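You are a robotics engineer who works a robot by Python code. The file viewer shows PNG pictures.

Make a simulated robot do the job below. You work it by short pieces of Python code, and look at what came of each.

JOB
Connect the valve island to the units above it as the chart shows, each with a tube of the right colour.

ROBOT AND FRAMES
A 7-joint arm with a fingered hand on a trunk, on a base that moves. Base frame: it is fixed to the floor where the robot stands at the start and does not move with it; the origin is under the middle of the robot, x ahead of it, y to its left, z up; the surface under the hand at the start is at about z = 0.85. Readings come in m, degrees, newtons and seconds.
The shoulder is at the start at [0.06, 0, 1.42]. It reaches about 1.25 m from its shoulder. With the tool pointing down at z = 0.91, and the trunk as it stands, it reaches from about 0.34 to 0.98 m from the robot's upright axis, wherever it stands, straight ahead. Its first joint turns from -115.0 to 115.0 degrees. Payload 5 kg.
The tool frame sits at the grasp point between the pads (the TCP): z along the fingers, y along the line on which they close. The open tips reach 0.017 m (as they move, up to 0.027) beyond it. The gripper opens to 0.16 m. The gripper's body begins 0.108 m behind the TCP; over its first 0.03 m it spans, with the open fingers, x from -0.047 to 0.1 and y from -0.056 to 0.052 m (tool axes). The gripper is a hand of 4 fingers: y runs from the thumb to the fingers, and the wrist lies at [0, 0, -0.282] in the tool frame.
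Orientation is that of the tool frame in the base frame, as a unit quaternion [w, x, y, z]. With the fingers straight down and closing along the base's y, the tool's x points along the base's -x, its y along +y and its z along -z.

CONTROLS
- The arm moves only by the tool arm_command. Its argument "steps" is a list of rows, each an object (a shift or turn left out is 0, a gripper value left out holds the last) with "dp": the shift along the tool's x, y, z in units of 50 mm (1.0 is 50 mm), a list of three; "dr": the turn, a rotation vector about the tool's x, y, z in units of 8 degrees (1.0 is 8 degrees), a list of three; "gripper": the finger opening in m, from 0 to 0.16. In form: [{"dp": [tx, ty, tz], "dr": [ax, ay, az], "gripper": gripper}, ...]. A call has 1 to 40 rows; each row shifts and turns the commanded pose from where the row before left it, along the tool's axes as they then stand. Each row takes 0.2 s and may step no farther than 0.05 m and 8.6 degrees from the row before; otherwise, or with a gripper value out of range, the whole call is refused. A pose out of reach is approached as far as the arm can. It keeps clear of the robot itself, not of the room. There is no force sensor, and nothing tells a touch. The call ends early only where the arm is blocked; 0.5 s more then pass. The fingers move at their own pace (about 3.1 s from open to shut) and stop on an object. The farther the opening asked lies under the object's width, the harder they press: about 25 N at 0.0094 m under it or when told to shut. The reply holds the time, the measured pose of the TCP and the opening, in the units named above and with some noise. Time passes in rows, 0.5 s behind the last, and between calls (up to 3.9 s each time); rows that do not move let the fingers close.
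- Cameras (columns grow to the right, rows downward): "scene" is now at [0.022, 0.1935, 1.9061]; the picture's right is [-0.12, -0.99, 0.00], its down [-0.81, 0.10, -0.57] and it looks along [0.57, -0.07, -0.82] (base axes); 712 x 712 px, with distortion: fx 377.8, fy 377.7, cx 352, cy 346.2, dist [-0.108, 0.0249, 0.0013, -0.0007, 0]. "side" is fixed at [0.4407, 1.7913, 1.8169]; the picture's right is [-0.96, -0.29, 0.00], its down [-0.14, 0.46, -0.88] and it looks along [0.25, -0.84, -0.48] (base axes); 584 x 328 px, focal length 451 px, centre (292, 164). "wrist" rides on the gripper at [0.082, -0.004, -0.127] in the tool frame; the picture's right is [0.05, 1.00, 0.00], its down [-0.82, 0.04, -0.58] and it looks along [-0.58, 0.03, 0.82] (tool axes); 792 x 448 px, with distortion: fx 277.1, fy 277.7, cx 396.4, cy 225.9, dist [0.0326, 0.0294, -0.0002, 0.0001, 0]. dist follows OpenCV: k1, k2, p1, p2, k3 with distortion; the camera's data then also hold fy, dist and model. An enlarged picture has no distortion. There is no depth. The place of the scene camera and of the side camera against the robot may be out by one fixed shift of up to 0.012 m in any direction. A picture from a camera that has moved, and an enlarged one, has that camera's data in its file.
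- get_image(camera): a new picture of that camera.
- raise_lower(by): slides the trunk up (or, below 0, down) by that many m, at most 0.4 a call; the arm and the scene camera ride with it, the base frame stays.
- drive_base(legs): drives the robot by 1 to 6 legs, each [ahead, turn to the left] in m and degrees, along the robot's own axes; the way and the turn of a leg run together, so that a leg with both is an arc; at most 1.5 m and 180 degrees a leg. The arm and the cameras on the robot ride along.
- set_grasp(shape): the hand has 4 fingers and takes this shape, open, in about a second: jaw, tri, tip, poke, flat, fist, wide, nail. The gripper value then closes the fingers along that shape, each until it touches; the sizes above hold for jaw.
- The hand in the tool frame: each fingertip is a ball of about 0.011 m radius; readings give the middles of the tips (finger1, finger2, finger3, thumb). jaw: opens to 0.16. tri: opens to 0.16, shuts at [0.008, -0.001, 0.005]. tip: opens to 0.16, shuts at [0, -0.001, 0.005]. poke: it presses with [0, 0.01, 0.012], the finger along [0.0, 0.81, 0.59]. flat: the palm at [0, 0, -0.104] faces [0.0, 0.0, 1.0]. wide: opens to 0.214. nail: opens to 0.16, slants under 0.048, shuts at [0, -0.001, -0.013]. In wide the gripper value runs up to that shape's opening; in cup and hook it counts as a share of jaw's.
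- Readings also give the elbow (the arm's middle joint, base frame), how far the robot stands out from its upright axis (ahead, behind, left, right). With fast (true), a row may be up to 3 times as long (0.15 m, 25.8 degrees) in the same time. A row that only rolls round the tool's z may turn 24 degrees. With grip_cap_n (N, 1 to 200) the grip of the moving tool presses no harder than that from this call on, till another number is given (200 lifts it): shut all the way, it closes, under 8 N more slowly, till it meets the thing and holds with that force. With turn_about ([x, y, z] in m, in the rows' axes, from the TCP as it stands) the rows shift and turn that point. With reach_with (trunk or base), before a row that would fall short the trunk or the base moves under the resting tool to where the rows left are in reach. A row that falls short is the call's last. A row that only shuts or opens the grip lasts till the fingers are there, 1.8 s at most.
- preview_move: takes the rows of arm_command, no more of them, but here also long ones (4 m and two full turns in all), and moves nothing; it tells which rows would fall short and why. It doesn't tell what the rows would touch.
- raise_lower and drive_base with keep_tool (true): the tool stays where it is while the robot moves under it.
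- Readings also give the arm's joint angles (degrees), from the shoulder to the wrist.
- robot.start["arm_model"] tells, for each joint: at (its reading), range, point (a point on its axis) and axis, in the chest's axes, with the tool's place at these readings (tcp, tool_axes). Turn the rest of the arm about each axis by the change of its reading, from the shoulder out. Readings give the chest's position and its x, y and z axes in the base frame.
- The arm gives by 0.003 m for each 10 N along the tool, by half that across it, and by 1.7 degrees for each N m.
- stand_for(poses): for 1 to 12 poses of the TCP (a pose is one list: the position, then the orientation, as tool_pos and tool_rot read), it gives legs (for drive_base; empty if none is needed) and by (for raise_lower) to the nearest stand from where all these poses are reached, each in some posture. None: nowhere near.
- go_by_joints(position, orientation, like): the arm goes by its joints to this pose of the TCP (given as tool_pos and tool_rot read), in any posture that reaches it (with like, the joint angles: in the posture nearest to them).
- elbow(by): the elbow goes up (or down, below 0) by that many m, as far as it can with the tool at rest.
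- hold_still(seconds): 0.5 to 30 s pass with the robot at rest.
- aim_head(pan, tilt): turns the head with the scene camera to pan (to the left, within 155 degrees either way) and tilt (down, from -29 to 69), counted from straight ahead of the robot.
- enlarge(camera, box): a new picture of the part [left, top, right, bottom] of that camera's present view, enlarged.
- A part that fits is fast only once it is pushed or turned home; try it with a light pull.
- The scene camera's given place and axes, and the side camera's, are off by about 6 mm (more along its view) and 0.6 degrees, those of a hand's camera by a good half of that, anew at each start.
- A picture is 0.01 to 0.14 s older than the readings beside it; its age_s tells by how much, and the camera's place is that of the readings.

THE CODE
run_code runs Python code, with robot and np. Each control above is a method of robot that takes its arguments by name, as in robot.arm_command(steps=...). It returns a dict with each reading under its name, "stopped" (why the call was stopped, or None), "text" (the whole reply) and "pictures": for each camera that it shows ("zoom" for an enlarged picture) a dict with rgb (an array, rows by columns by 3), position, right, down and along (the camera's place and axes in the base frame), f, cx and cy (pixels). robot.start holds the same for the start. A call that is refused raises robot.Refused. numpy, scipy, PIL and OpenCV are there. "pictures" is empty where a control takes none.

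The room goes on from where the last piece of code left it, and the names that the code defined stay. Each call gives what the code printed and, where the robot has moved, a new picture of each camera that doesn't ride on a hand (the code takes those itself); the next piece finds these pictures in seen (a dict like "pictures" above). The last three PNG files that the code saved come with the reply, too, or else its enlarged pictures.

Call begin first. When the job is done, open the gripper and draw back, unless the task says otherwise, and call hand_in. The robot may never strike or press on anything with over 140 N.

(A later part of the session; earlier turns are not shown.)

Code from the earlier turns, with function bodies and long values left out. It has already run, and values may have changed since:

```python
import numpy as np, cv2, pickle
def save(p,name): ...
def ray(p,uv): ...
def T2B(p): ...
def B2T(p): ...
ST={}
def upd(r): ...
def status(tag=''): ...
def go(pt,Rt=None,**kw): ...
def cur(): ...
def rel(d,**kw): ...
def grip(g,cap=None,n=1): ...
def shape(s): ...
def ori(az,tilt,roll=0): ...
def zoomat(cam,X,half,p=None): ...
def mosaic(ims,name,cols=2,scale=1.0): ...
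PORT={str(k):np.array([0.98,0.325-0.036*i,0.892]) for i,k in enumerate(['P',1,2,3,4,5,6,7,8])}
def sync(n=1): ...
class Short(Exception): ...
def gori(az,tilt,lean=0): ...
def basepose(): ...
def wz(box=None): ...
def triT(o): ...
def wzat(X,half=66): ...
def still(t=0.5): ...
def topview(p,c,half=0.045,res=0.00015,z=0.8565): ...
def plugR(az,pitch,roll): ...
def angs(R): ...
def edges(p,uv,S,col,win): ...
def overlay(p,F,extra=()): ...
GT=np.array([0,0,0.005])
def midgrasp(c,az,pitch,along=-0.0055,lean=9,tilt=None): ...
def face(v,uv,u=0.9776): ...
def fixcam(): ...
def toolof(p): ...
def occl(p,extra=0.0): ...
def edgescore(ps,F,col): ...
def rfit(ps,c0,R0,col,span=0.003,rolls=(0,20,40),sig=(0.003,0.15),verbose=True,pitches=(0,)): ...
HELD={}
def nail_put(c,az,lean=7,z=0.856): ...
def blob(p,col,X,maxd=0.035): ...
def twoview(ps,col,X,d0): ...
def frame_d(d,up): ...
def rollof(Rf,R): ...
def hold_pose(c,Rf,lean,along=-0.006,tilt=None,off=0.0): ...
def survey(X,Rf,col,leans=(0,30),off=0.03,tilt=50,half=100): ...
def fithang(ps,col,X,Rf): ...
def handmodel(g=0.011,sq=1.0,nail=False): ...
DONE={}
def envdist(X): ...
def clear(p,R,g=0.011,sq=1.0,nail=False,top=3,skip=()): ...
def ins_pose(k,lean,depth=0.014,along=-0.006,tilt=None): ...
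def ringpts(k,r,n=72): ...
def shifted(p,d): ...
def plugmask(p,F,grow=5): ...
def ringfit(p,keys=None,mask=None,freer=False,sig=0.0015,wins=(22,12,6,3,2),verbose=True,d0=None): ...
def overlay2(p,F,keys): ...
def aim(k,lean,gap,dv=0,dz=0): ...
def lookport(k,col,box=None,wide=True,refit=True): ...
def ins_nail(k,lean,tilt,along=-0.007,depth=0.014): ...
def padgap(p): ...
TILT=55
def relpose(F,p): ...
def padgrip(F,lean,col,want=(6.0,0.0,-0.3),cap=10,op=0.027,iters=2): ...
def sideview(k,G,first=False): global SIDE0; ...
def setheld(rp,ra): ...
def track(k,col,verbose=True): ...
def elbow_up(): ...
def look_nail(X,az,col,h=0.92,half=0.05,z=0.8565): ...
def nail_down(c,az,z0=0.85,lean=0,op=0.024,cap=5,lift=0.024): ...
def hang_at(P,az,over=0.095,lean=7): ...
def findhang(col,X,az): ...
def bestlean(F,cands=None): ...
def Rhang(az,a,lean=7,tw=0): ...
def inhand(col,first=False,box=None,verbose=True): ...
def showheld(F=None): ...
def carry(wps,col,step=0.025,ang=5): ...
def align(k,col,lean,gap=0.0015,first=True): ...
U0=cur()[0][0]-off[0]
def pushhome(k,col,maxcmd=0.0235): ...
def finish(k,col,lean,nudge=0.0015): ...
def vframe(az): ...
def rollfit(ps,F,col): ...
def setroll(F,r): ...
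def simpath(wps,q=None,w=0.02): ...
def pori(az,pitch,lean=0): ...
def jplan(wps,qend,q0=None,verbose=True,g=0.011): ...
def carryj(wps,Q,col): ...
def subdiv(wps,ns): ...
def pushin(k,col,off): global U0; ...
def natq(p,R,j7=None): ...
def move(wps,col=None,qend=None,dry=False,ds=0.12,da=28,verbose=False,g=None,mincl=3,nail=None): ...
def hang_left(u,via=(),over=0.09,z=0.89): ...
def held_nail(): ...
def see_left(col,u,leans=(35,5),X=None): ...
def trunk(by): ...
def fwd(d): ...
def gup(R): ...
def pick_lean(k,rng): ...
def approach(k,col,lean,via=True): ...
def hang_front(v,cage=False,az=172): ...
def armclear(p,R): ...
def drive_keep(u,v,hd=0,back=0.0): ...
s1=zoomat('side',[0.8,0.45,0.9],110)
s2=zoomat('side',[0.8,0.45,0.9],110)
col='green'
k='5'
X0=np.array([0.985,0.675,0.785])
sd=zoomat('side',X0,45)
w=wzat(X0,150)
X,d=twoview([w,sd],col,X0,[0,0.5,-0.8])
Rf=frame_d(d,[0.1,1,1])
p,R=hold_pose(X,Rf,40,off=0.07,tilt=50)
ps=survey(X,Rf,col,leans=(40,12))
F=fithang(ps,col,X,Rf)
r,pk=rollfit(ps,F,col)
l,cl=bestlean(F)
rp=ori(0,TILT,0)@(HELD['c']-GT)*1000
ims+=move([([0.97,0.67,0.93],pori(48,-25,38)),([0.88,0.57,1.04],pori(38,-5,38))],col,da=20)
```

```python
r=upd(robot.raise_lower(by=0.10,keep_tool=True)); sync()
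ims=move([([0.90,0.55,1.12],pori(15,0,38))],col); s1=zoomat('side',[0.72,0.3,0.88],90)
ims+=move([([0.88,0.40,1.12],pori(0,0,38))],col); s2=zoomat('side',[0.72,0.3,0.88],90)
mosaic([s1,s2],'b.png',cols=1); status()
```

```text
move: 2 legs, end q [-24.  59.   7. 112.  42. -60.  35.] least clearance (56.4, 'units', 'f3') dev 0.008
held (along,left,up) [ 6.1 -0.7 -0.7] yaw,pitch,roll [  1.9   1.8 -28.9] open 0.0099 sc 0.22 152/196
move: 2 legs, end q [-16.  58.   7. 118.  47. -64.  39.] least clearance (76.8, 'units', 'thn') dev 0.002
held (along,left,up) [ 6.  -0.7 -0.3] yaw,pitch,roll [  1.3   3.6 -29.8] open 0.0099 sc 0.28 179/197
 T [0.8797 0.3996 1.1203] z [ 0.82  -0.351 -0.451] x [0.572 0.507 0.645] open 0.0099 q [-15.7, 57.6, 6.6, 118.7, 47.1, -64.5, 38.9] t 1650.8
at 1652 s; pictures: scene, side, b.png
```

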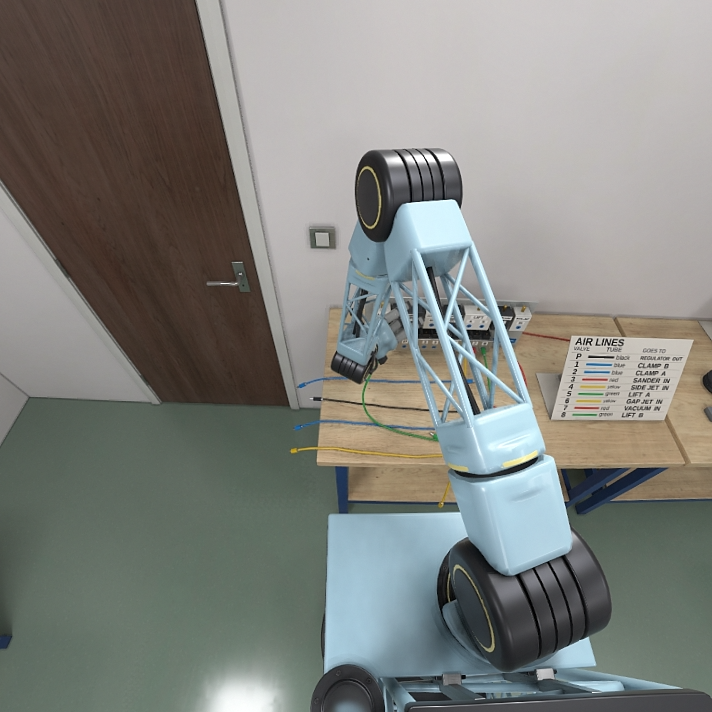

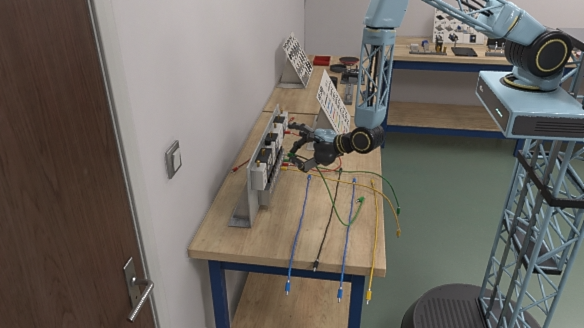

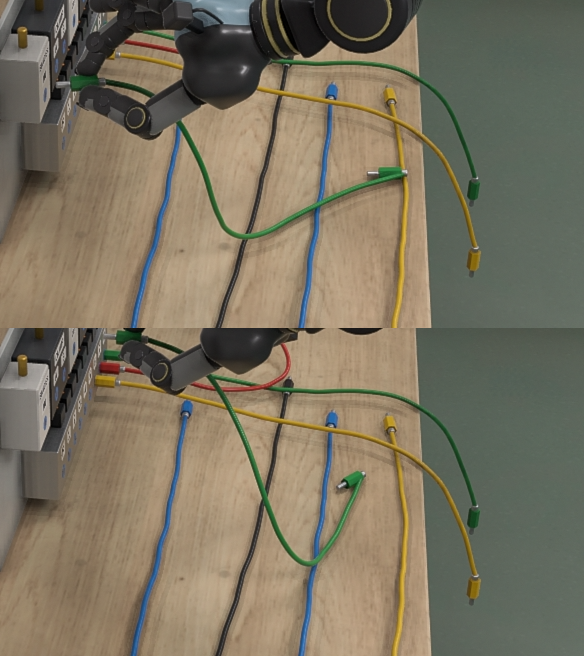

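```python
ims=move([([0.88,0.27,1.06],pori(0,0,40))],col)
lean=pick_lean(k,range(36,52)); off=approach(k,col,lean)
```

```text
move: 2 legs, end q [ -3.  65.   5. 119.  32. -69.  43.] least clearance (76.6, 'units', 'thn') dev 0.001
held (along,left,up) [ 5.8 -0.5  0.3] yaw,pitch,roll [ 0.7  1.1 29.1] open 0.01 sc 0.28 178/203
lean 42 [(3.1, 'island', 'thn'), (5.1, 'plug6', 'f2n'), (7.8, 'sol', 'f1'), (8.4, 'units', 'f1')]
move: 2 legs, end q [  4.  80.   3. 108.  25. -73.  43.] least clearance (49.0, 'top', 'thp') dev 0.001
held (along,left,up) [ 6.3 -0.5 -1.3] yaw,pitch,roll [  0.7  -3.  -28.6] open 0.0099 sc 0.28 159/190
held (along,left,up) [ 6.3 -0.5 -1.4] yaw,pitch,roll [  0.8  -5.3 -28.7] open 0.0099 sc 0.25 126/156
spare [0.0302, 0.0949, 0.0045] [-0.0306, 0.0944, 0.0041] [(3.0, 'island', 'thn'), (5.9, 'top', 'thp'), (6.9, 'plug6', 'f2n'), (7.3, 'units', 'f1')]
held (along,left,up) [ 6.3 -1.  -2. ] yaw,pitch,roll [ 2.8 -5.2 29.3] open 0.0101 sc 0.26 136/148
rings ['3', '4', '5'] shift mm [-0.14  0.83 -0.25] n 180 inl 180 rms 0.35 
rings ['5'] shift mm [ 0.41  0.38 -0.75] n 60 inl 60 rms 0.31 
tip - port (u,v,z) mm [-5.75 -0.2  -1.15] az,pitch [ 1.6 -1.3] t 1667.4
held (along,left,up) [ 6.3 -0.9 -1.9] yaw,pitch,roll [ 2.5 -5.6 29.7] open 0.0101 sc 0.27 141/148
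rings ['3', '4', '5'] shift mm [ 0.26 -0.93 -0.51] n 192 inl 192 rms 0.38 
rings ['5'] shift mm [ 0.84 -1.43 -1.05] n 59 inl 59 rms 0.33 
tip - port (u,v,z) mm [-2.93 -0.09 -0.41] az,pitch [ 1.1 -1.4] t 1668.6
held (along,left,up) [ 6.2 -1.  -1.7] yaw,pitch,roll [ 2.7 -6.  28.9] open 0.0101 sc 0.27 133/150
rings ['3', '4', '5'] shift mm [-0.55  0.3  -0.07] n 202 inl 202 rms 0.36 
rings ['4', '5'] shift mm [-0.41  0.27 -0.14] n 79 inl 76 rms 0.54 
tip - port (u,v,z) mm [-1.77  0.04  0.14] az,pitch [ 1.1 -1.6] t 1669.8
 T [0.9395 0.1417 0.897 ] z [ 0.869 -0.339 -0.359] x [0.494 0.573 0.654] open 0.0101 q [7.2, 86.4, -0.6, 96.0, 15.3, -71.0, 45.7] t 1669.8
rings ['2', '3', '4', '5', 'SAN', 'CA', 'CB'] shift mm [-5.34  0.9  -0.07] n 488 inl 310 rms 0.68
at 1670 s; pictures: scene, side, a.png
```

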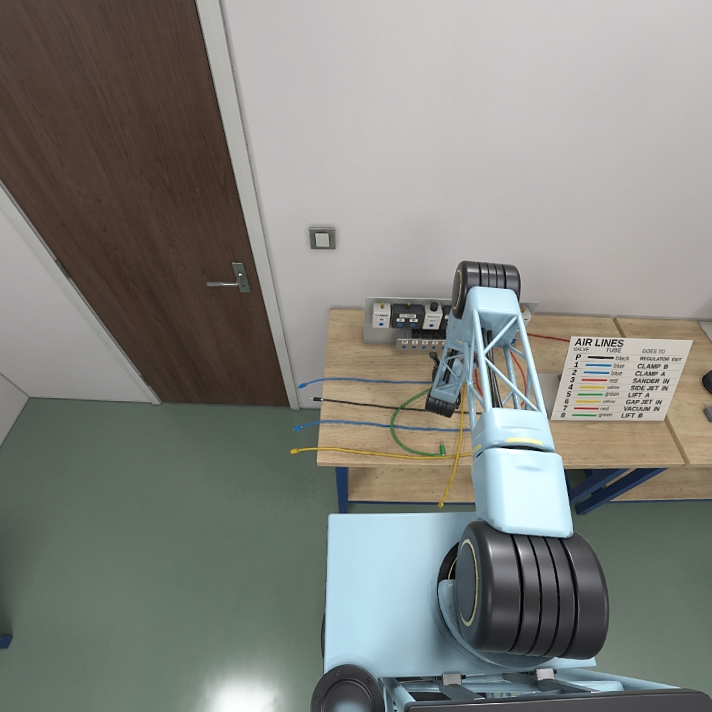

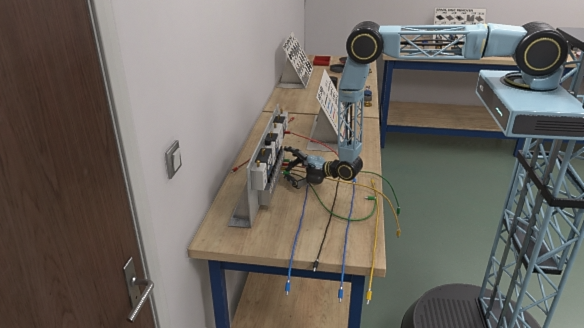

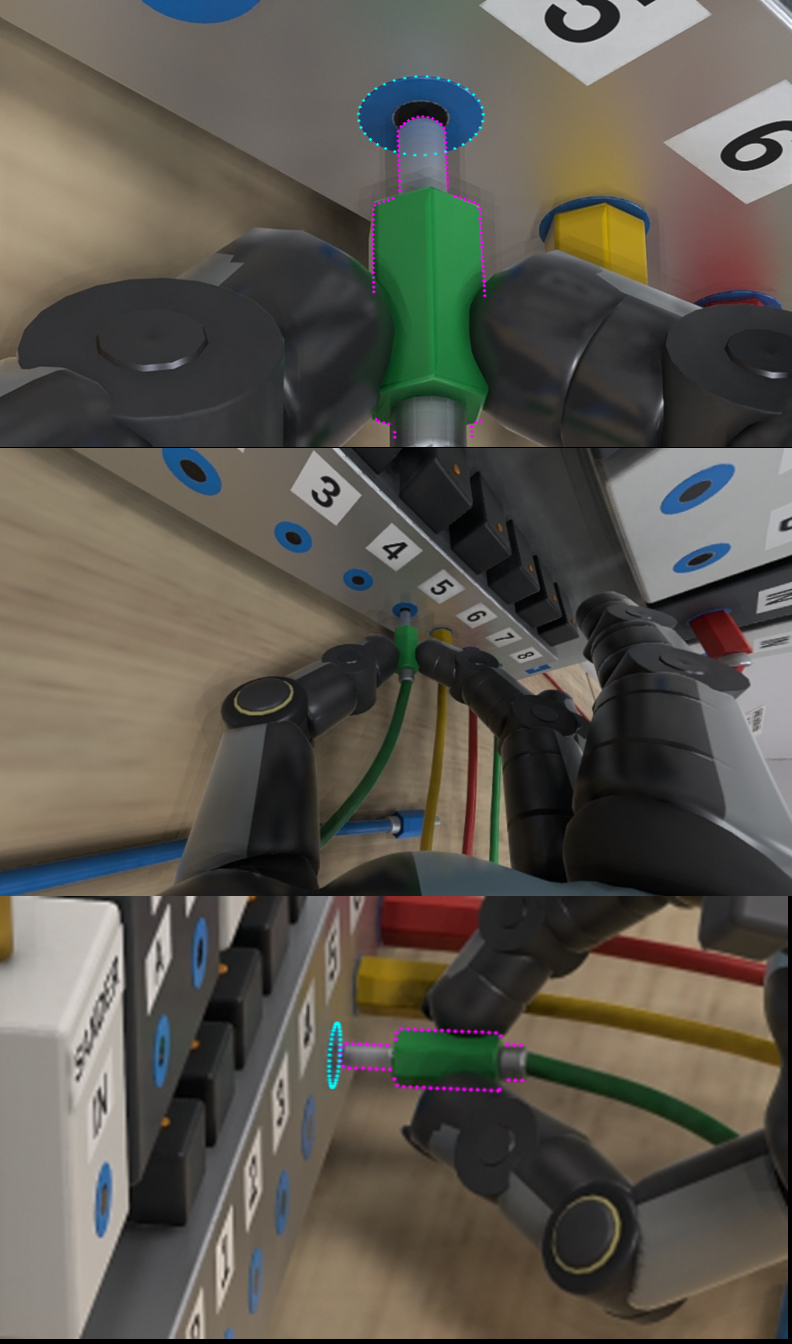

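```python
src='''
def pushhome(k,col,maxcmd=0.0265):
    ims=[]; last=-1
    grip(0.0,cap=22)
    for i in range(14):
        cd=cur()[0][0]-U0
        if cd>maxcmd-0.0005: break
        rel([min(0.002 if i>1 else 0.003,maxcmd-cd),0,0],step=0.002,soft=True,tol=0.014,atol=4); q,G,o,sl=track(k,col); ims.append(overlay2(q,G,[k]))
        if np.linalg.norm(sl)>0.0035 or np.abs(o[1:]).max()>0.003: print('SLIP or OFF'); break
        if o[0]>0.0132 and last>0.0132 and cur()[0][0]-U0>0.0195: break
        last=o[0]
    print('cmd depth %.1f'%((cur()[0][0]-U0)*1000))
    return ims,o
def seat(k,col,lean,off):
    ims,o=pushin(k,col,off); mosaic(ims[-4:],'b.png',scale=0.6)
    if o[0]>0.0132:
        a,b=finish(k,col,lean,nudge=0.0); mosaic([a,b] if b is not None else [a],'a.png',cols=1)
    print(DONE)
'''
open('lib15.py','a').write(src); exec(src)
seat(k,col,lean,off)
```

```text
depth 2.2 tip v,z [-0.3  0.3] centre v,z [-0.9  0.9] az,pitch [ 1.5 -1.2] slip [-0.1  0.4  0.1] hand u -35.3 cmd u -33.7 sc 0.26 open 0.0101
depth 5.1 tip v,z [-0.5  0.3] centre v,z [-1.2  0.8] az,pitch [ 1.7 -1.1] slip [-0.3  0.2 -0. ] hand u -32.2 cmd u -29.2 sc 0.30 open 0.0102
depth 7.4 tip v,z [-0.2  0.5] centre v,z [-0.9  0.7] az,pitch [ 1.7 -0.4] slip [-0.2 -0.1 -0.1] hand u -29.9 cmd u -26.2 sc 0.31 open 0.0101
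depth 8.6 tip v,z [-0.3  0.3] centre v,z [-0.7  0.9] az,pitch [ 1.1 -1.2] slip [-0.4 -0.1 -0.1] hand u -28.5 cmd u -23.2 sc 0.31 open 0.0102
depth 9.4 tip v,z [-0.3  0.4] centre v,z [-1.   0.8] az,pitch [ 1.6 -0.9] slip [-0.6 -0.1 -0.1] hand u -27.5 cmd u -21.2 sc 0.30 open 0.0102
depth 10.2 tip v,z [-0.4  0.3] centre v,z [-1.1  0.5] az,pitch [ 1.6 -0.4] slip [-0.8 -0.2 -0.2] hand u -26.6 cmd u -19.2 sc 0.30 open 0.0104
depth 14.1 tip v,z [-0.5  0. ] centre v,z [-1.1  0.3] az,pitch [ 1.5 -0.7] slip [-0.6 -0.2 -0.2] hand u -22.8 cmd u -17.2 sc 0.31 open 0.0104
depth 14.3 tip v,z [-0.6 -0.2] centre v,z [-1.1  0.2] az,pitch [ 1.2 -0.9] slip [-0.8 -0.2 -0.2] hand u -22.4 cmd u -15.2 sc 0.29 open 0.0104
cmd depth 21.5
depth 14.2 tip v,z [-0.5  0. ] centre v,z [-0.7  0.6] az,pitch [ 0.7 -1.2] slip [ 0.4 -0.1 -0.6] hand u -23.8 cmd u -26.4 sc 0.30 open 0.0098
{'8': 'green', '7': 'red', 'VAC': 'red', '6': 'yellow', '5': 'green'}
at 1682 s; pictures: scene, side, b.png, a.png
```

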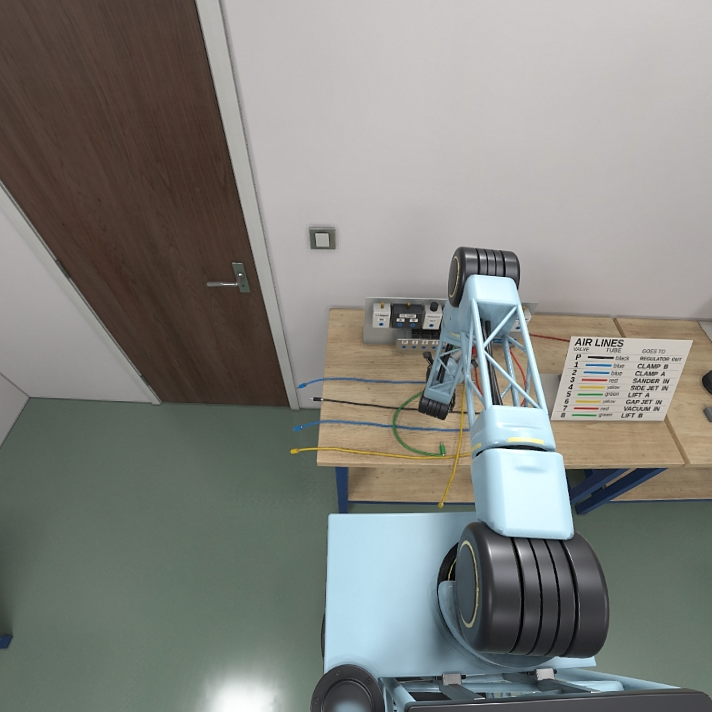

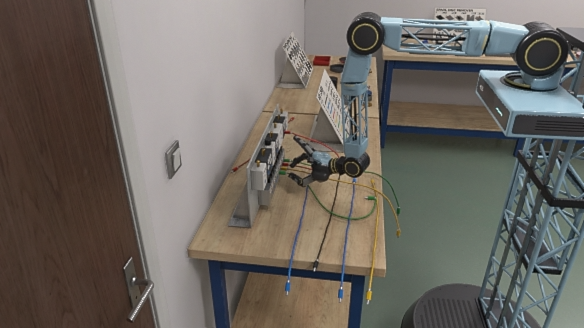

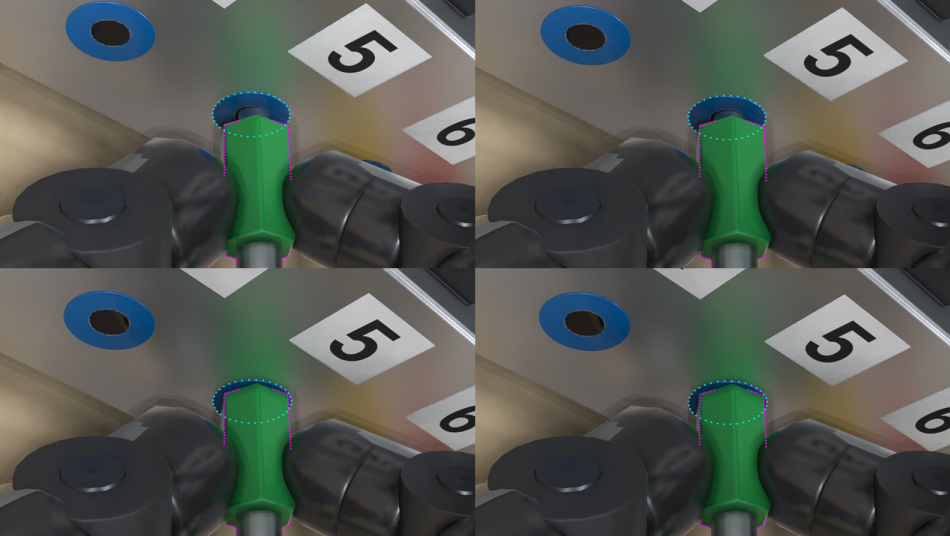

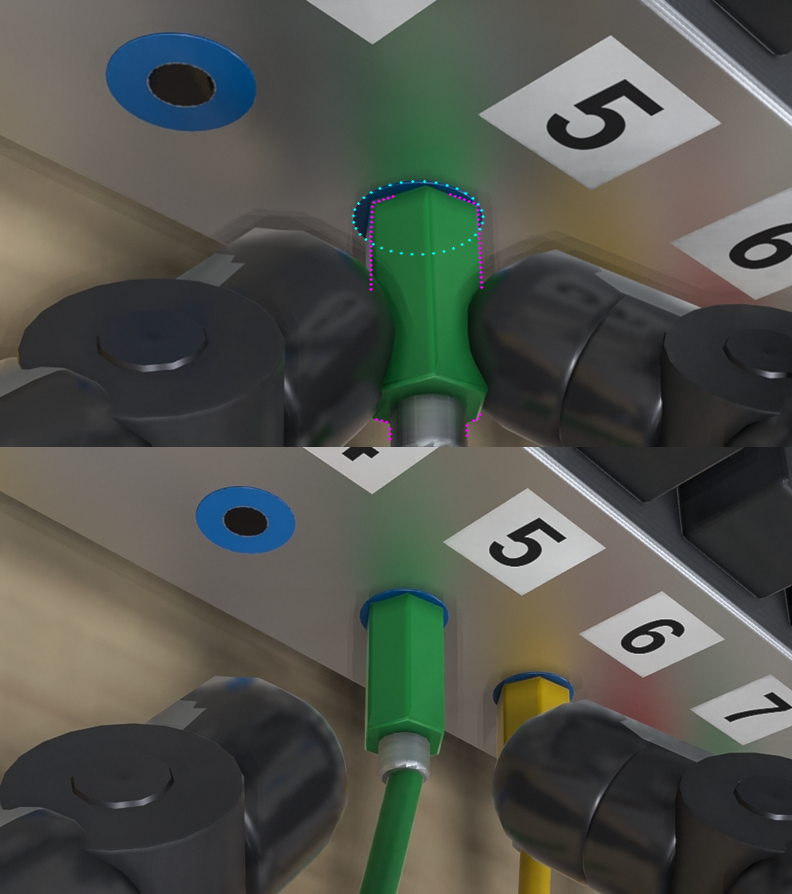

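```python
src='''
def leave():
    rel([-0.03,0.06,0.06],step=0.02); p=cur()[0]; move([([0.76,p[1]+0.02,max(p[2],1.10)],gori(0,30,10))])
def vframe(az): return plugR(az,-90,0)
def find_front(col,X0):
    X0=np.array(X0,float); s=zoomat('side',X0,40); b=blob(s,col,X0,0.12); return s,b
def see_front(col,X,az=-112,sdobs=None,via=True):
    Rf=vframe(az); p,R=hold_pose(X,Rf,0,off=0.09,tilt=50)
    move(([([0.52,p[1],1.05],gori(az/2,0,0))] if via else [])+[(p+[0,0,0.17],R)],g=0.075,da=35); go(p,R,grip=0.075,step=0.03); still(1.0)
    w=occl(wzat(X,170),0.002); b=blob(w,col,X,0.06)
    if b is None: save(w,'a.png'); print('not found'); raise Short()
    s=zoomat('side',X,30); bs=blob(s,col,X,0.06)
    if bs is None and sdobs is not None: s,bs=sdobs
    if bs is not None: X,e=triT([(w,b[0]),(s,bs[0])]); print('first guess',X,e)
    else: o,d=ray(w,b[0]); X=B2T(o+d*((T2B(X)-o)@d)); print('first guess (one view)',X)
    ps=survey(X,Rf,col,leans=(14,-14)); F=fithang(ps,col,X,Rf); r,pk=rollfit(ps,F,col)
    if pk>3: setroll(F,r)
    mosaic([overlay(p,F) for p in ps],'a.png',cols=1)
    l=-(F['roll']+30); l=l+60 if l<-33 else l
    p,R=hold_pose(F['c'],F['Rf'],l); print('lean',l,clear(p,R,0.027,0,top=2)); return F,l
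'''
open('lib15.py','a').write(src); exec(src)
leave(); fwd(-0.10); print(basepose())
col='green'; k='LB'
s,b=find_front(col,[0.47,0.03,0.69]); sc=zoomat('scene',[0.47,0.05,0.69],70); b2=blob(sc,col,np.array([0.47,0.03,0.69]),0.12); print(b,b2)
save(s,'a.png'); save(sc,'b.png')
if b is not None and b2 is not None: X,e=triT([(s,b[0]),(sc,b2[0])]); print(X,e)
```

```text
move: 3 legs, end q [  1.  45.  -1. 133.  17. -28.  70.] least clearance (79.4, 'units', 'f2n') dev 0.008
(array([0.0113, 0.289 , 1.4722]), np.float64(1.556864358826784))
(array([280.3887, 177.4711]), array([-0.1539,  0.9881])) (array([335.1287, 345.796 ]), array([-0.5539,  0.8326]))
[0.473  0.0544 0.6931] [0.0062, 0.0062]
at 1690 s; pictures: scene, side, a.png, b.png
```

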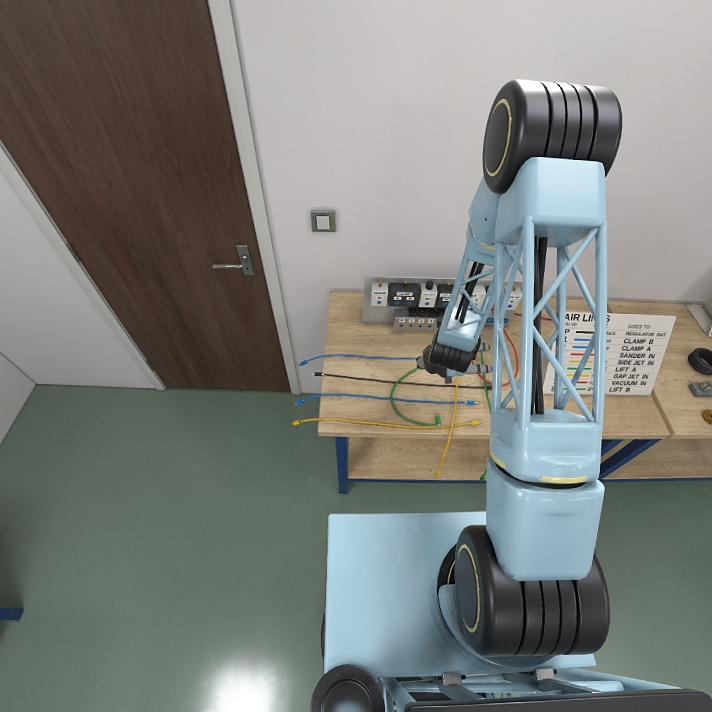

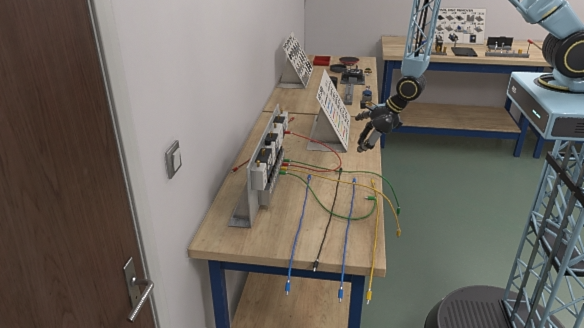

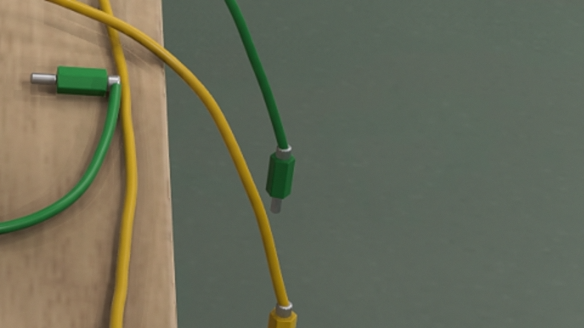

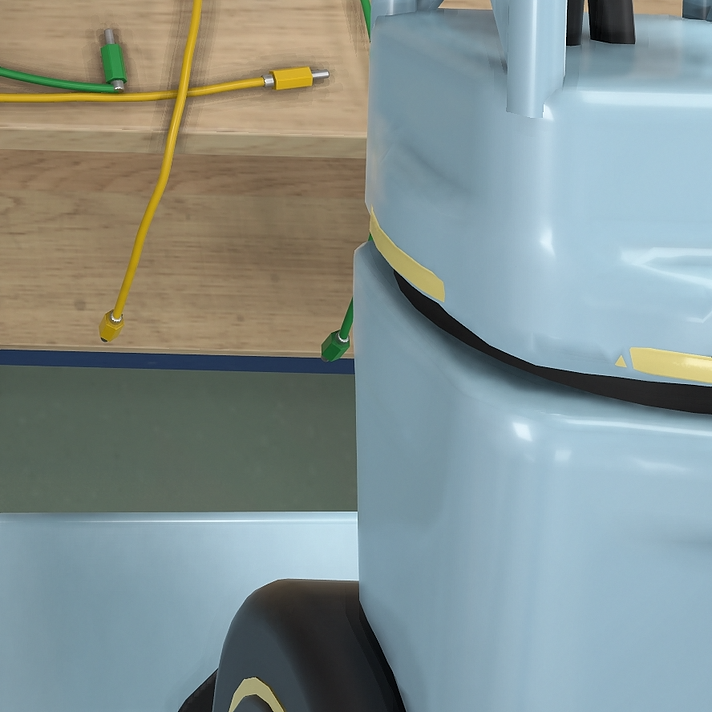

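```python
X=X+[0,-0.01,-0.004]
F,l=see_front(col,X,sdobs=(s,b)); status()
ims=padgrip(F,l,col,cap=14); mosaic(ims,'b.png',scale=0.6); status()
```

```text
move: 5 legs, end q [ 69.  78.  10.  97.  33.  38. 107.] least clearance (53.9, 'top', 'thp') dev 0.007
first guess [0.4743 0.0437 0.6888] [0.0026, 0.0026]
twoview c [0.47   0.042  0.6875] [0.0004, 0.0004] d [-0.0056 -0.0138 -0.9999]
hang c [0.4702 0.0425 0.6885] az,pitch [-94.8 -89.8] roll -23.5 n 375 283 [(-16, 0.27), (-23, 0.28), (-24, 0.27), (-16, 0.27)]
roll by inner edges -13.0 (outline -23) peak/median 17.5
lean -17.0 [(74.3, 'top', 'thp'), (78.4, 'apron', 'thp')]
 T [0.4551 0.0171 0.6993] z [ 0.376  0.522 -0.765] x [-0.452 -0.618 -0.644] open 0.0738 q [73.4, 97.8, 15.4, 88.2, 43.7, 24.5, 100.8] t 1704.9
open pinch: plug at [ 5.2  1.2 -0.2] [ -0.1  -0.5 -28.9] two-view [ 5.6  0.6 -0. ] score 0.34
open pinch: plug at [ 6.2 -0.2  0.4] [ -0.   -0.2 -29.9] two-view [ 7.1 -0.9 -0.8] score 0.33
held (along,left,up) [ 5.6 -0.2  0.7] yaw,pitch,roll [  2.3   0.7 -29.4] open 0.0094 sc 0.21 146/157
 T [0.4693 0.0396 0.6994] z [ 0.361  0.447 -0.818] x [-0.512 -0.638 -0.575] open 0.0094 q [74.5, 97.8, 19.9, 93.5, 47.2, 12.4, 98.6] t 1710.4
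at 1710 s; pictures: scene, side, a.png, b.png
```

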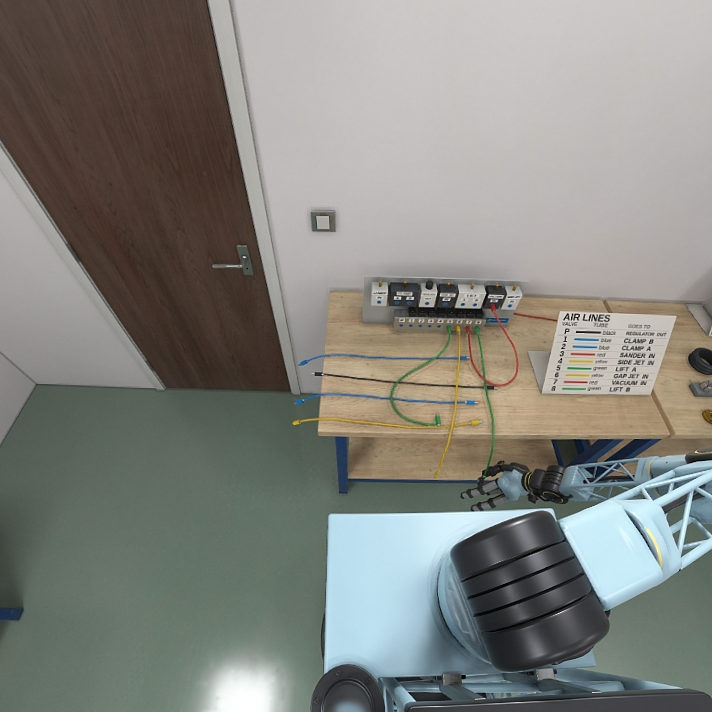

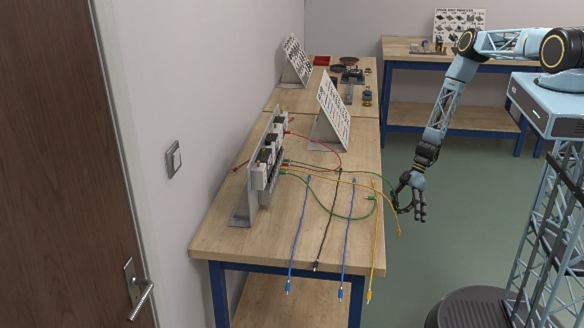

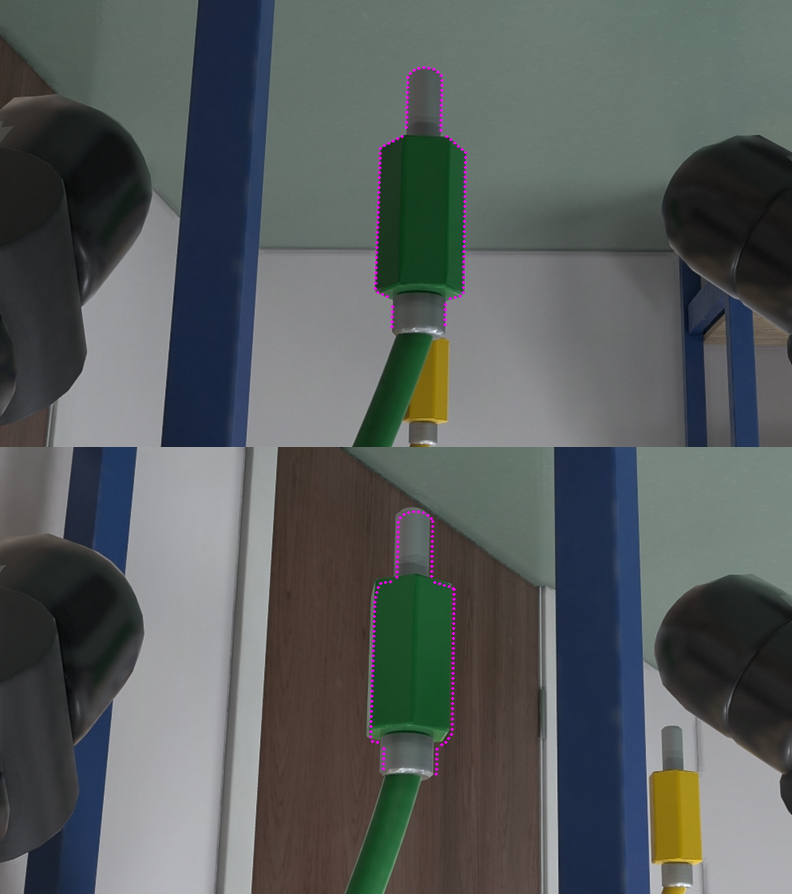

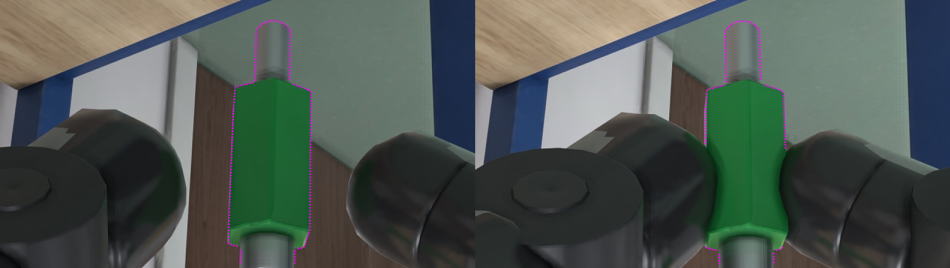

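```python
def carry_up(k,col,v0=None):
    p=cur()[0]; v0=p[1]; vk=PORT[k][1]; vm=lambda t: v0+(vk-v0)*t
    return move([([p[0]-0.005,v0-0.02,0.84],pori(-120,-55)),([0.53,vm(0.2)-0.05,0.97],pori(-95,-25)),([0.65,vm(0.6)-0.04,1.05],pori(-50,-10,15)),([0.79,vk-0.005,1.06],pori(-15,0,35))],col)
ims=carry_up(k,col); mosaic(ims,'b.png',scale=0.5)
lean=pick_lean(k,range(40,56)); off=approach(k,col,lean,via=False)
```

```text
move: 8 legs, end q [ 11.  64.   1. 114.  29. -61.  48.] least clearance (29.9, 'top', 'thp') dev 0.005
held (along,left,up) [ 5.9 -0.2  0.5] yaw,pitch,roll [  2.4   0.5 -28.1] open 0.0094 sc 0.24 150/191
held (along,left,up) [ 5.8 -0.2  0.7] yaw,pitch,roll [  2.4   0.8 -29.2] open 0.0094 sc 0.26 169/193
held (along,left,up) [ 6.1 -0.3  0.2] yaw,pitch,roll [  2.3   2.7 -29.1] open 0.0094 sc 0.28 175/197
held (along,left,up) [ 6.1 -0.3  0.3] yaw,pitch,roll [  2.3   1.7 -29. ] open 0.0094 sc 0.28 176/197
lean 40 [(2.9, 'units', 'thn'), (13.8, 'brass', 'f1'), (30.9, 'plugVAC', 'f2n'), (33.2, 'sol', 'thn')]
held (along,left,up) [ 5.8 -0.4  1.2] yaw,pitch,roll [ 2.8 -0.8 28.3] open 0.0094 sc 0.24 141/167
spare [0.0293, 0.0978, 0.003] [-0.0296, 0.0946, 0.0038] [(2.3, 'units', 'thn'), (15.4, 'brass', 'f1'), (30.4, 'plugVAC', 'f2n'), (32.3, 'sol', 'thn')]
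held (along,left,up) [ 5.8 -0.   0.9] yaw,pitch,roll [  2.    0.4 -26.3] open 0.0094 sc 0.28 128/140
rings ['LA', 'LB', 'SIDE'] shift mm [ 0.8   1.92 -0.36] n 205 inl 205 rms 0.33 
rings ['LB'] shift mm [ 1.04  1.74 -0.57] n 63 inl 63 rms 0.37 
tip - port (u,v,z) mm [-6.18 -0.03 -1.03] az,pitch [0.3 1.5] t 1727.3
held (along,left,up) [ 5.8 -0.   0.8] yaw,pitch,roll [  1.9   0.8 -26. ] open 0.0094 sc 0.29 137/150
rings ['LA', 'LB', 'SIDE'] shift mm [0.5 0.3 0.6] n 179 inl 179 rms 0.31 
rings ['LB'] shift mm [ 1.04 -0.12  0.09] n 60 inl 60 rms 0.36 
tip - port (u,v,z) mm [-3.2   0.28 -0.07] az,pitch [0.6 1.7] t 1728.5
held (along,left,up) [ 5.9 -0.1  0.7] yaw,pitch,roll [  1.9   1.  -26. ] open 0.0094 sc 0.30 149/159
rings ['LA', 'LB', 'SIDE'] shift mm [ 0.24 -0.29  0.5 ] n 171 inl 171 rms 0.33 
rings ['LB'] shift mm [ 0.88 -0.81 -0.15] n 60 inl 60 rms 0.37 
tip - port (u,v,z) mm [-1.83  0.3   0.71] az,pitch [0.8 1.8] t 1729.6
held (along,left,up) [ 5.8 -0.   0.8] yaw,pitch,roll [  1.9   0.8 -26.2] open 0.0094 sc 0.30 147/157
rings ['LA', 'LB', 'SIDE'] shift mm [ 0.66 -0.67  0.47] n 170 inl 170 rms 0.35 
rings ['LB'] shift mm [ 1.09 -1.04  0.01] n 59 inl 59 rms 0.37 
tip - port (u,v,z) mm [-0.52 -0.78 -0.67] az,pitch [0.6 1.7] t 1730.8
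held (along,left,up) [ 5.9 -0.1  0.7] yaw,pitch,roll [  1.9   0.9 -26. ] open 0.0094 sc 0.29 146/158
rings ['LA', 'LB', 'SIDE'] shift mm [-0.38 -0.64 -0.14] n 171 inl 171 rms 0.41 
rings ['LB'] shift mm [ 0.18 -1.07 -0.73] n 59 inl 59 rms 0.37 
tip - port (u,v,z) mm [-1.58 -0.69  0.28] az,pitch [0.8 1.7] t 1731.6
 T [0.9398 0.068  1.0157] z [ 0.826 -0.39  -0.406] x [0.561 0.513 0.649] open 0.0094 q [10.4, 75.5, -1.4, 90.7, 17.9, -52.6, 42.0] t 1731.6
rings ['GAP', 'LA', 'LB'] shift mm [-5.78  0.81 -0.33] n 201 inl 124 rms 0.63
at 1732 s; pictures: scene, side, b.png, a.png
```

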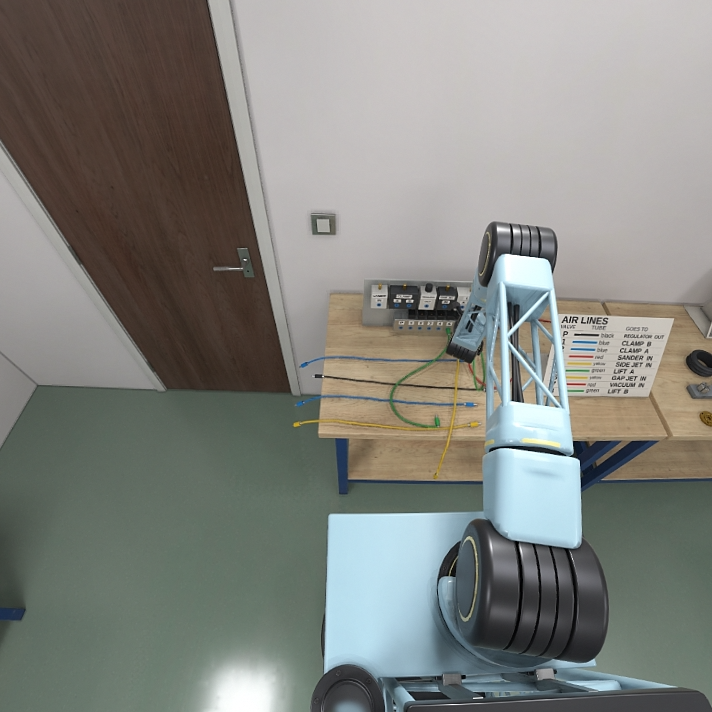

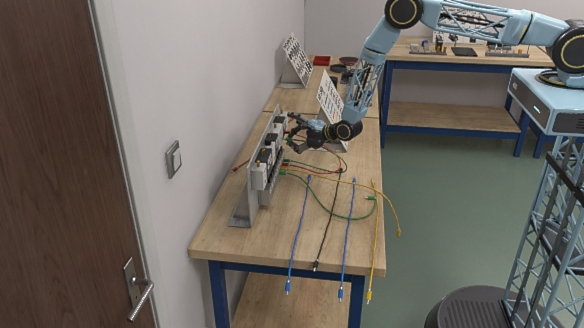

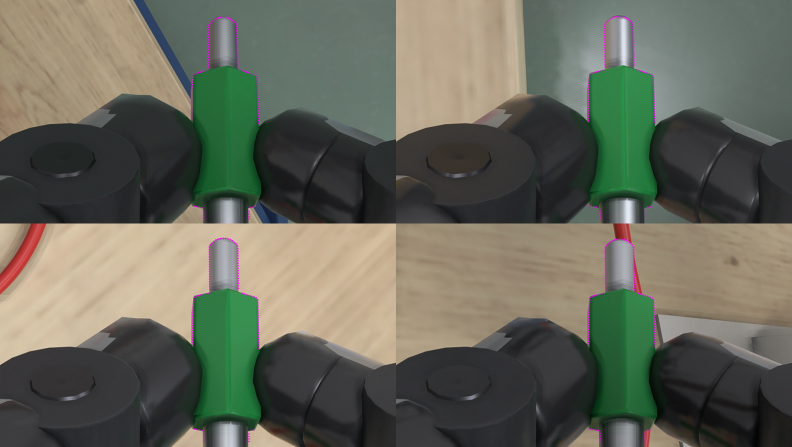

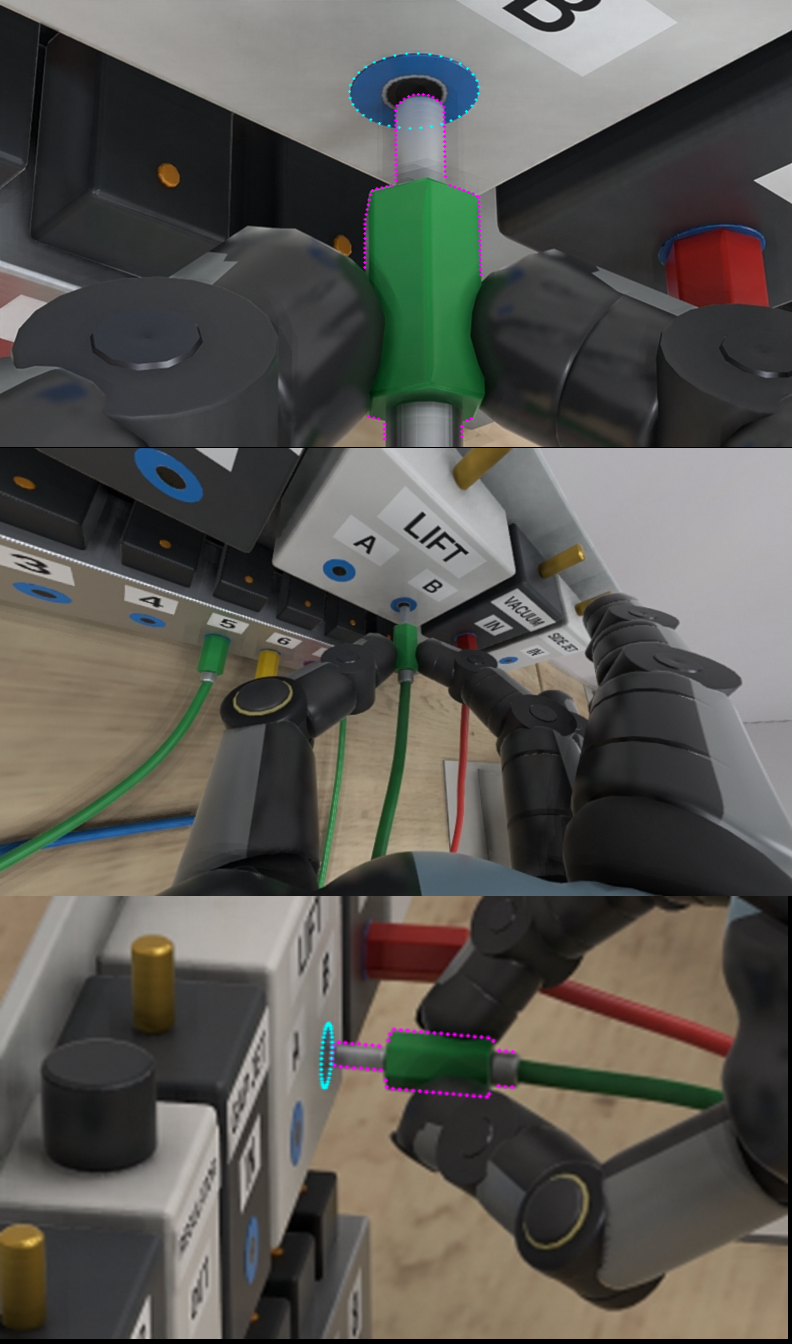

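```python
rel([0,-off[1]*0.7,-off[2]*0.7],step=0.003)
seat(k,col,lean,off)
```

```text
depth 2.9 tip v,z [0.3 0.3] centre v,z [-0.6 -1.4] az,pitch [2.  3.7] slip [ 0.2 -0.6 -0.5] hand u -34.1 cmd u -33.0 sc 0.33 open 0.0094
depth 4.9 tip v,z [-0.7 -0.3] centre v,z [-0.4 -1. ] az,pitch [-0.4  1.6] slip [-0.3 -0.4  0.1] hand u -31.7 cmd u -28.5 sc 0.33 open 0.0094
depth 7.5 tip v,z [-0.5  0.1] centre v,z [-0.5 -0.6] az,pitch [0.3 1.5] slip [-0.4 -0.7  0.2] hand u -29.0 cmd u -25.5 sc 0.34 open 0.0091
depth 8.9 tip v,z [-0.1  0.5] centre v,z [-0.6 -0.9] az,pitch [1.1 2.9] slip [-0.7 -0.5  0.6] hand u -27.2 cmd u -22.5 sc 0.36 open 0.0093
depth 9.5 tip v,z [-0.2  0.4] centre v,z [-0.6 -0.9] az,pitch [0.9 2.7] slip [-1.  -0.5  0.7] hand u -26.3 cmd u -20.5 sc 0.36 open 0.0094
depth 10.1 tip v,z [-0.3  0.3] centre v,z [-0.6 -0.9] az,pitch [0.8 2.5] slip [-1.1 -0.6  0.8] hand u -25.6 cmd u -18.5 sc 0.37 open 0.0095
depth 14.4 tip v,z [-0.6  0. ] centre v,z [-0.9 -1.1] az,pitch [0.9 2.4] slip [-1.  -0.8  0.5] hand u -21.4 cmd u -16.5 sc 0.37 open 0.0095
depth 14.5 tip v,z [-0.6 -0. ] centre v,z [-0.8 -1.2] az,pitch [0.6 2.4] slip [-1.2 -0.8  0.7] hand u -21.2 cmd u -14.5 sc 0.37 open 0.0099
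cmd depth 21.5
depth 14.3 tip v,z [-0.4  0.1] centre v,z [-0.7 -0.8] az,pitch [0.8 1.9] slip [ 0.2 -0.7  0.4] hand u -22.7 cmd u -25.7 sc 0.36 open 0.009
{'8': 'green', '7': 'red', 'VAC': 'red', '6': 'yellow', '5': 'green', 'LB': 'green'}
at 1745 s; pictures: scene, side, b.png, a.png
```

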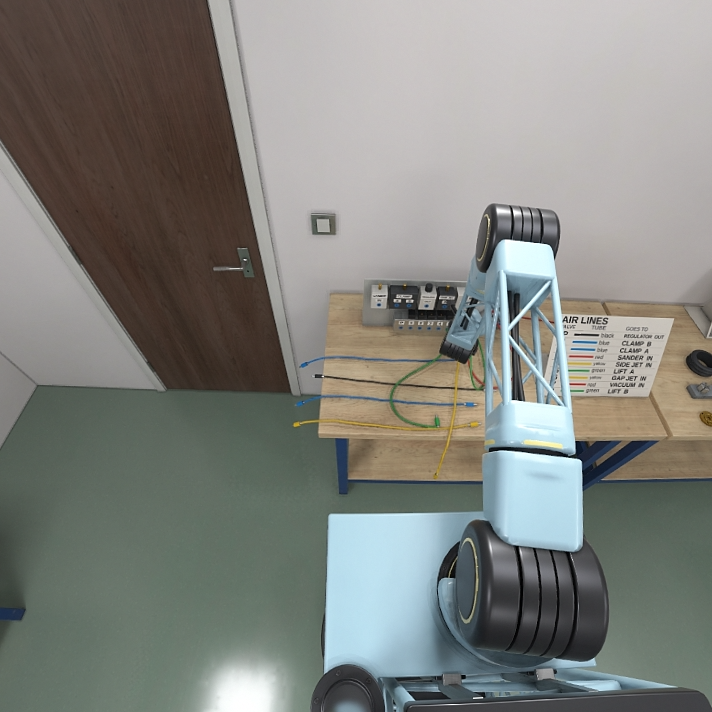

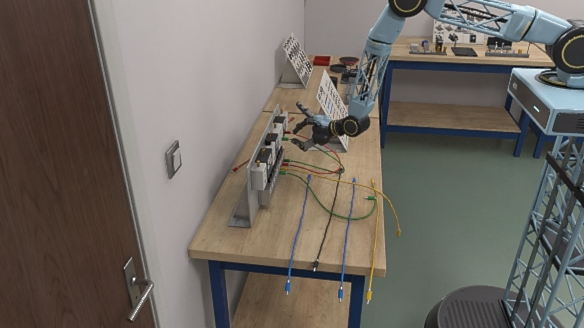

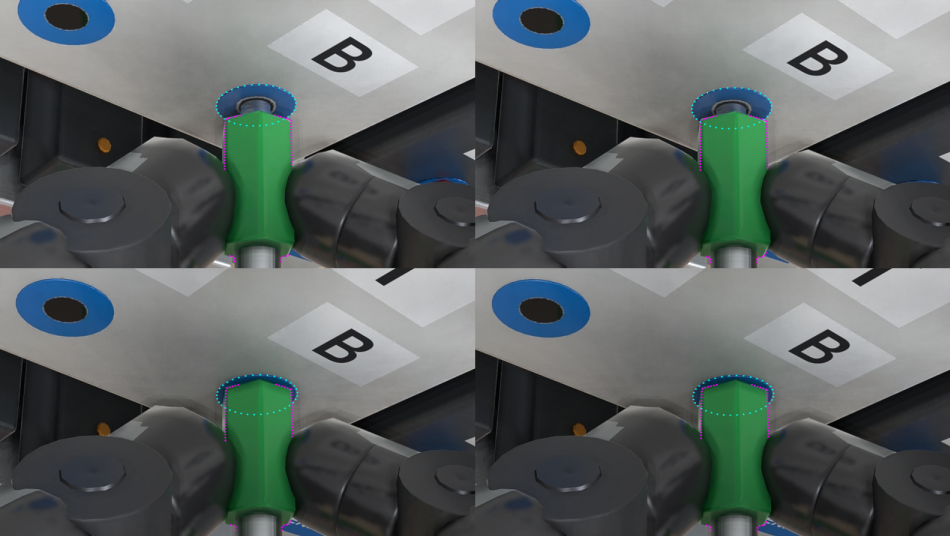

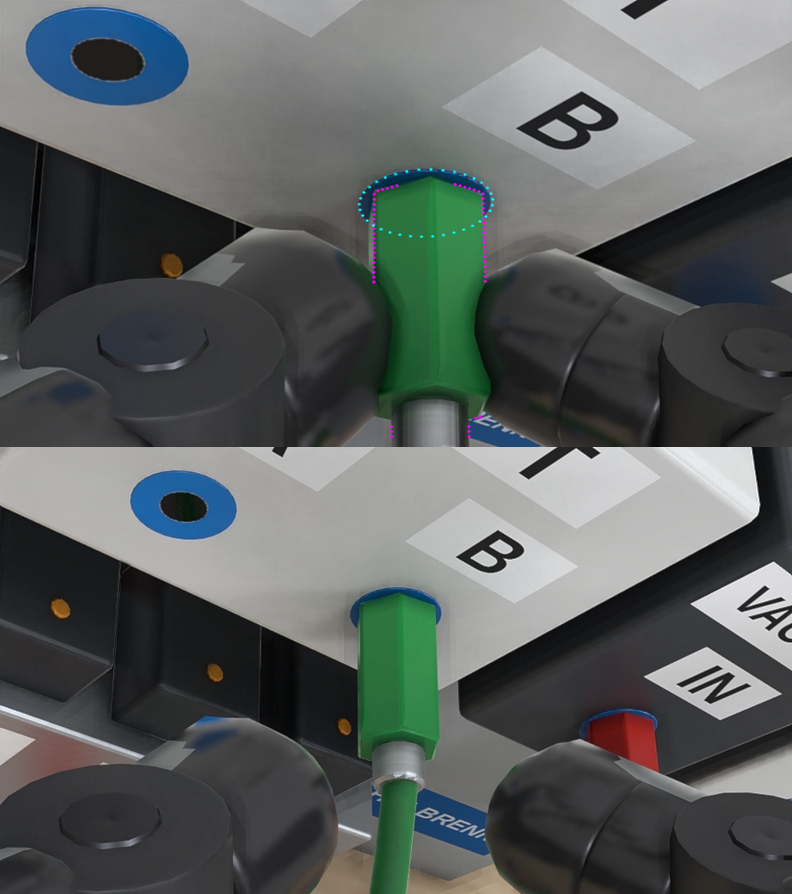

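```python
leave()
move([([0.68,0.30,1.02],gori(0,10,0))]); shape('nail'); still()
w=wz(); save(w,'a.png'); save(topview(w,[0.68,0.28],half=0.16,res=0.0004,z=0.855),'b.png'); status()
```

```text
move: 2 legs, end q [  8.  48.  -2. 118.  13. -18.  67.] least clearance (78.8, 'units', 'thn') dev 0.006
move: 2 legs, end q [  0.  54.  -0. 115.   5.   1.  86.] least clearance (99,) dev 0.003
 T [0.6803 0.2989 1.0197] z [ 0.18   0.001 -0.984] x [ 0.984 -0.002  0.18 ] open 0.1596 q [0.3, 54.0, -0.4, 115.1, 18.4, 0.5, 72.9] t 1753.4
at 1753 s; pictures: scene, side, a.png, b.png
```

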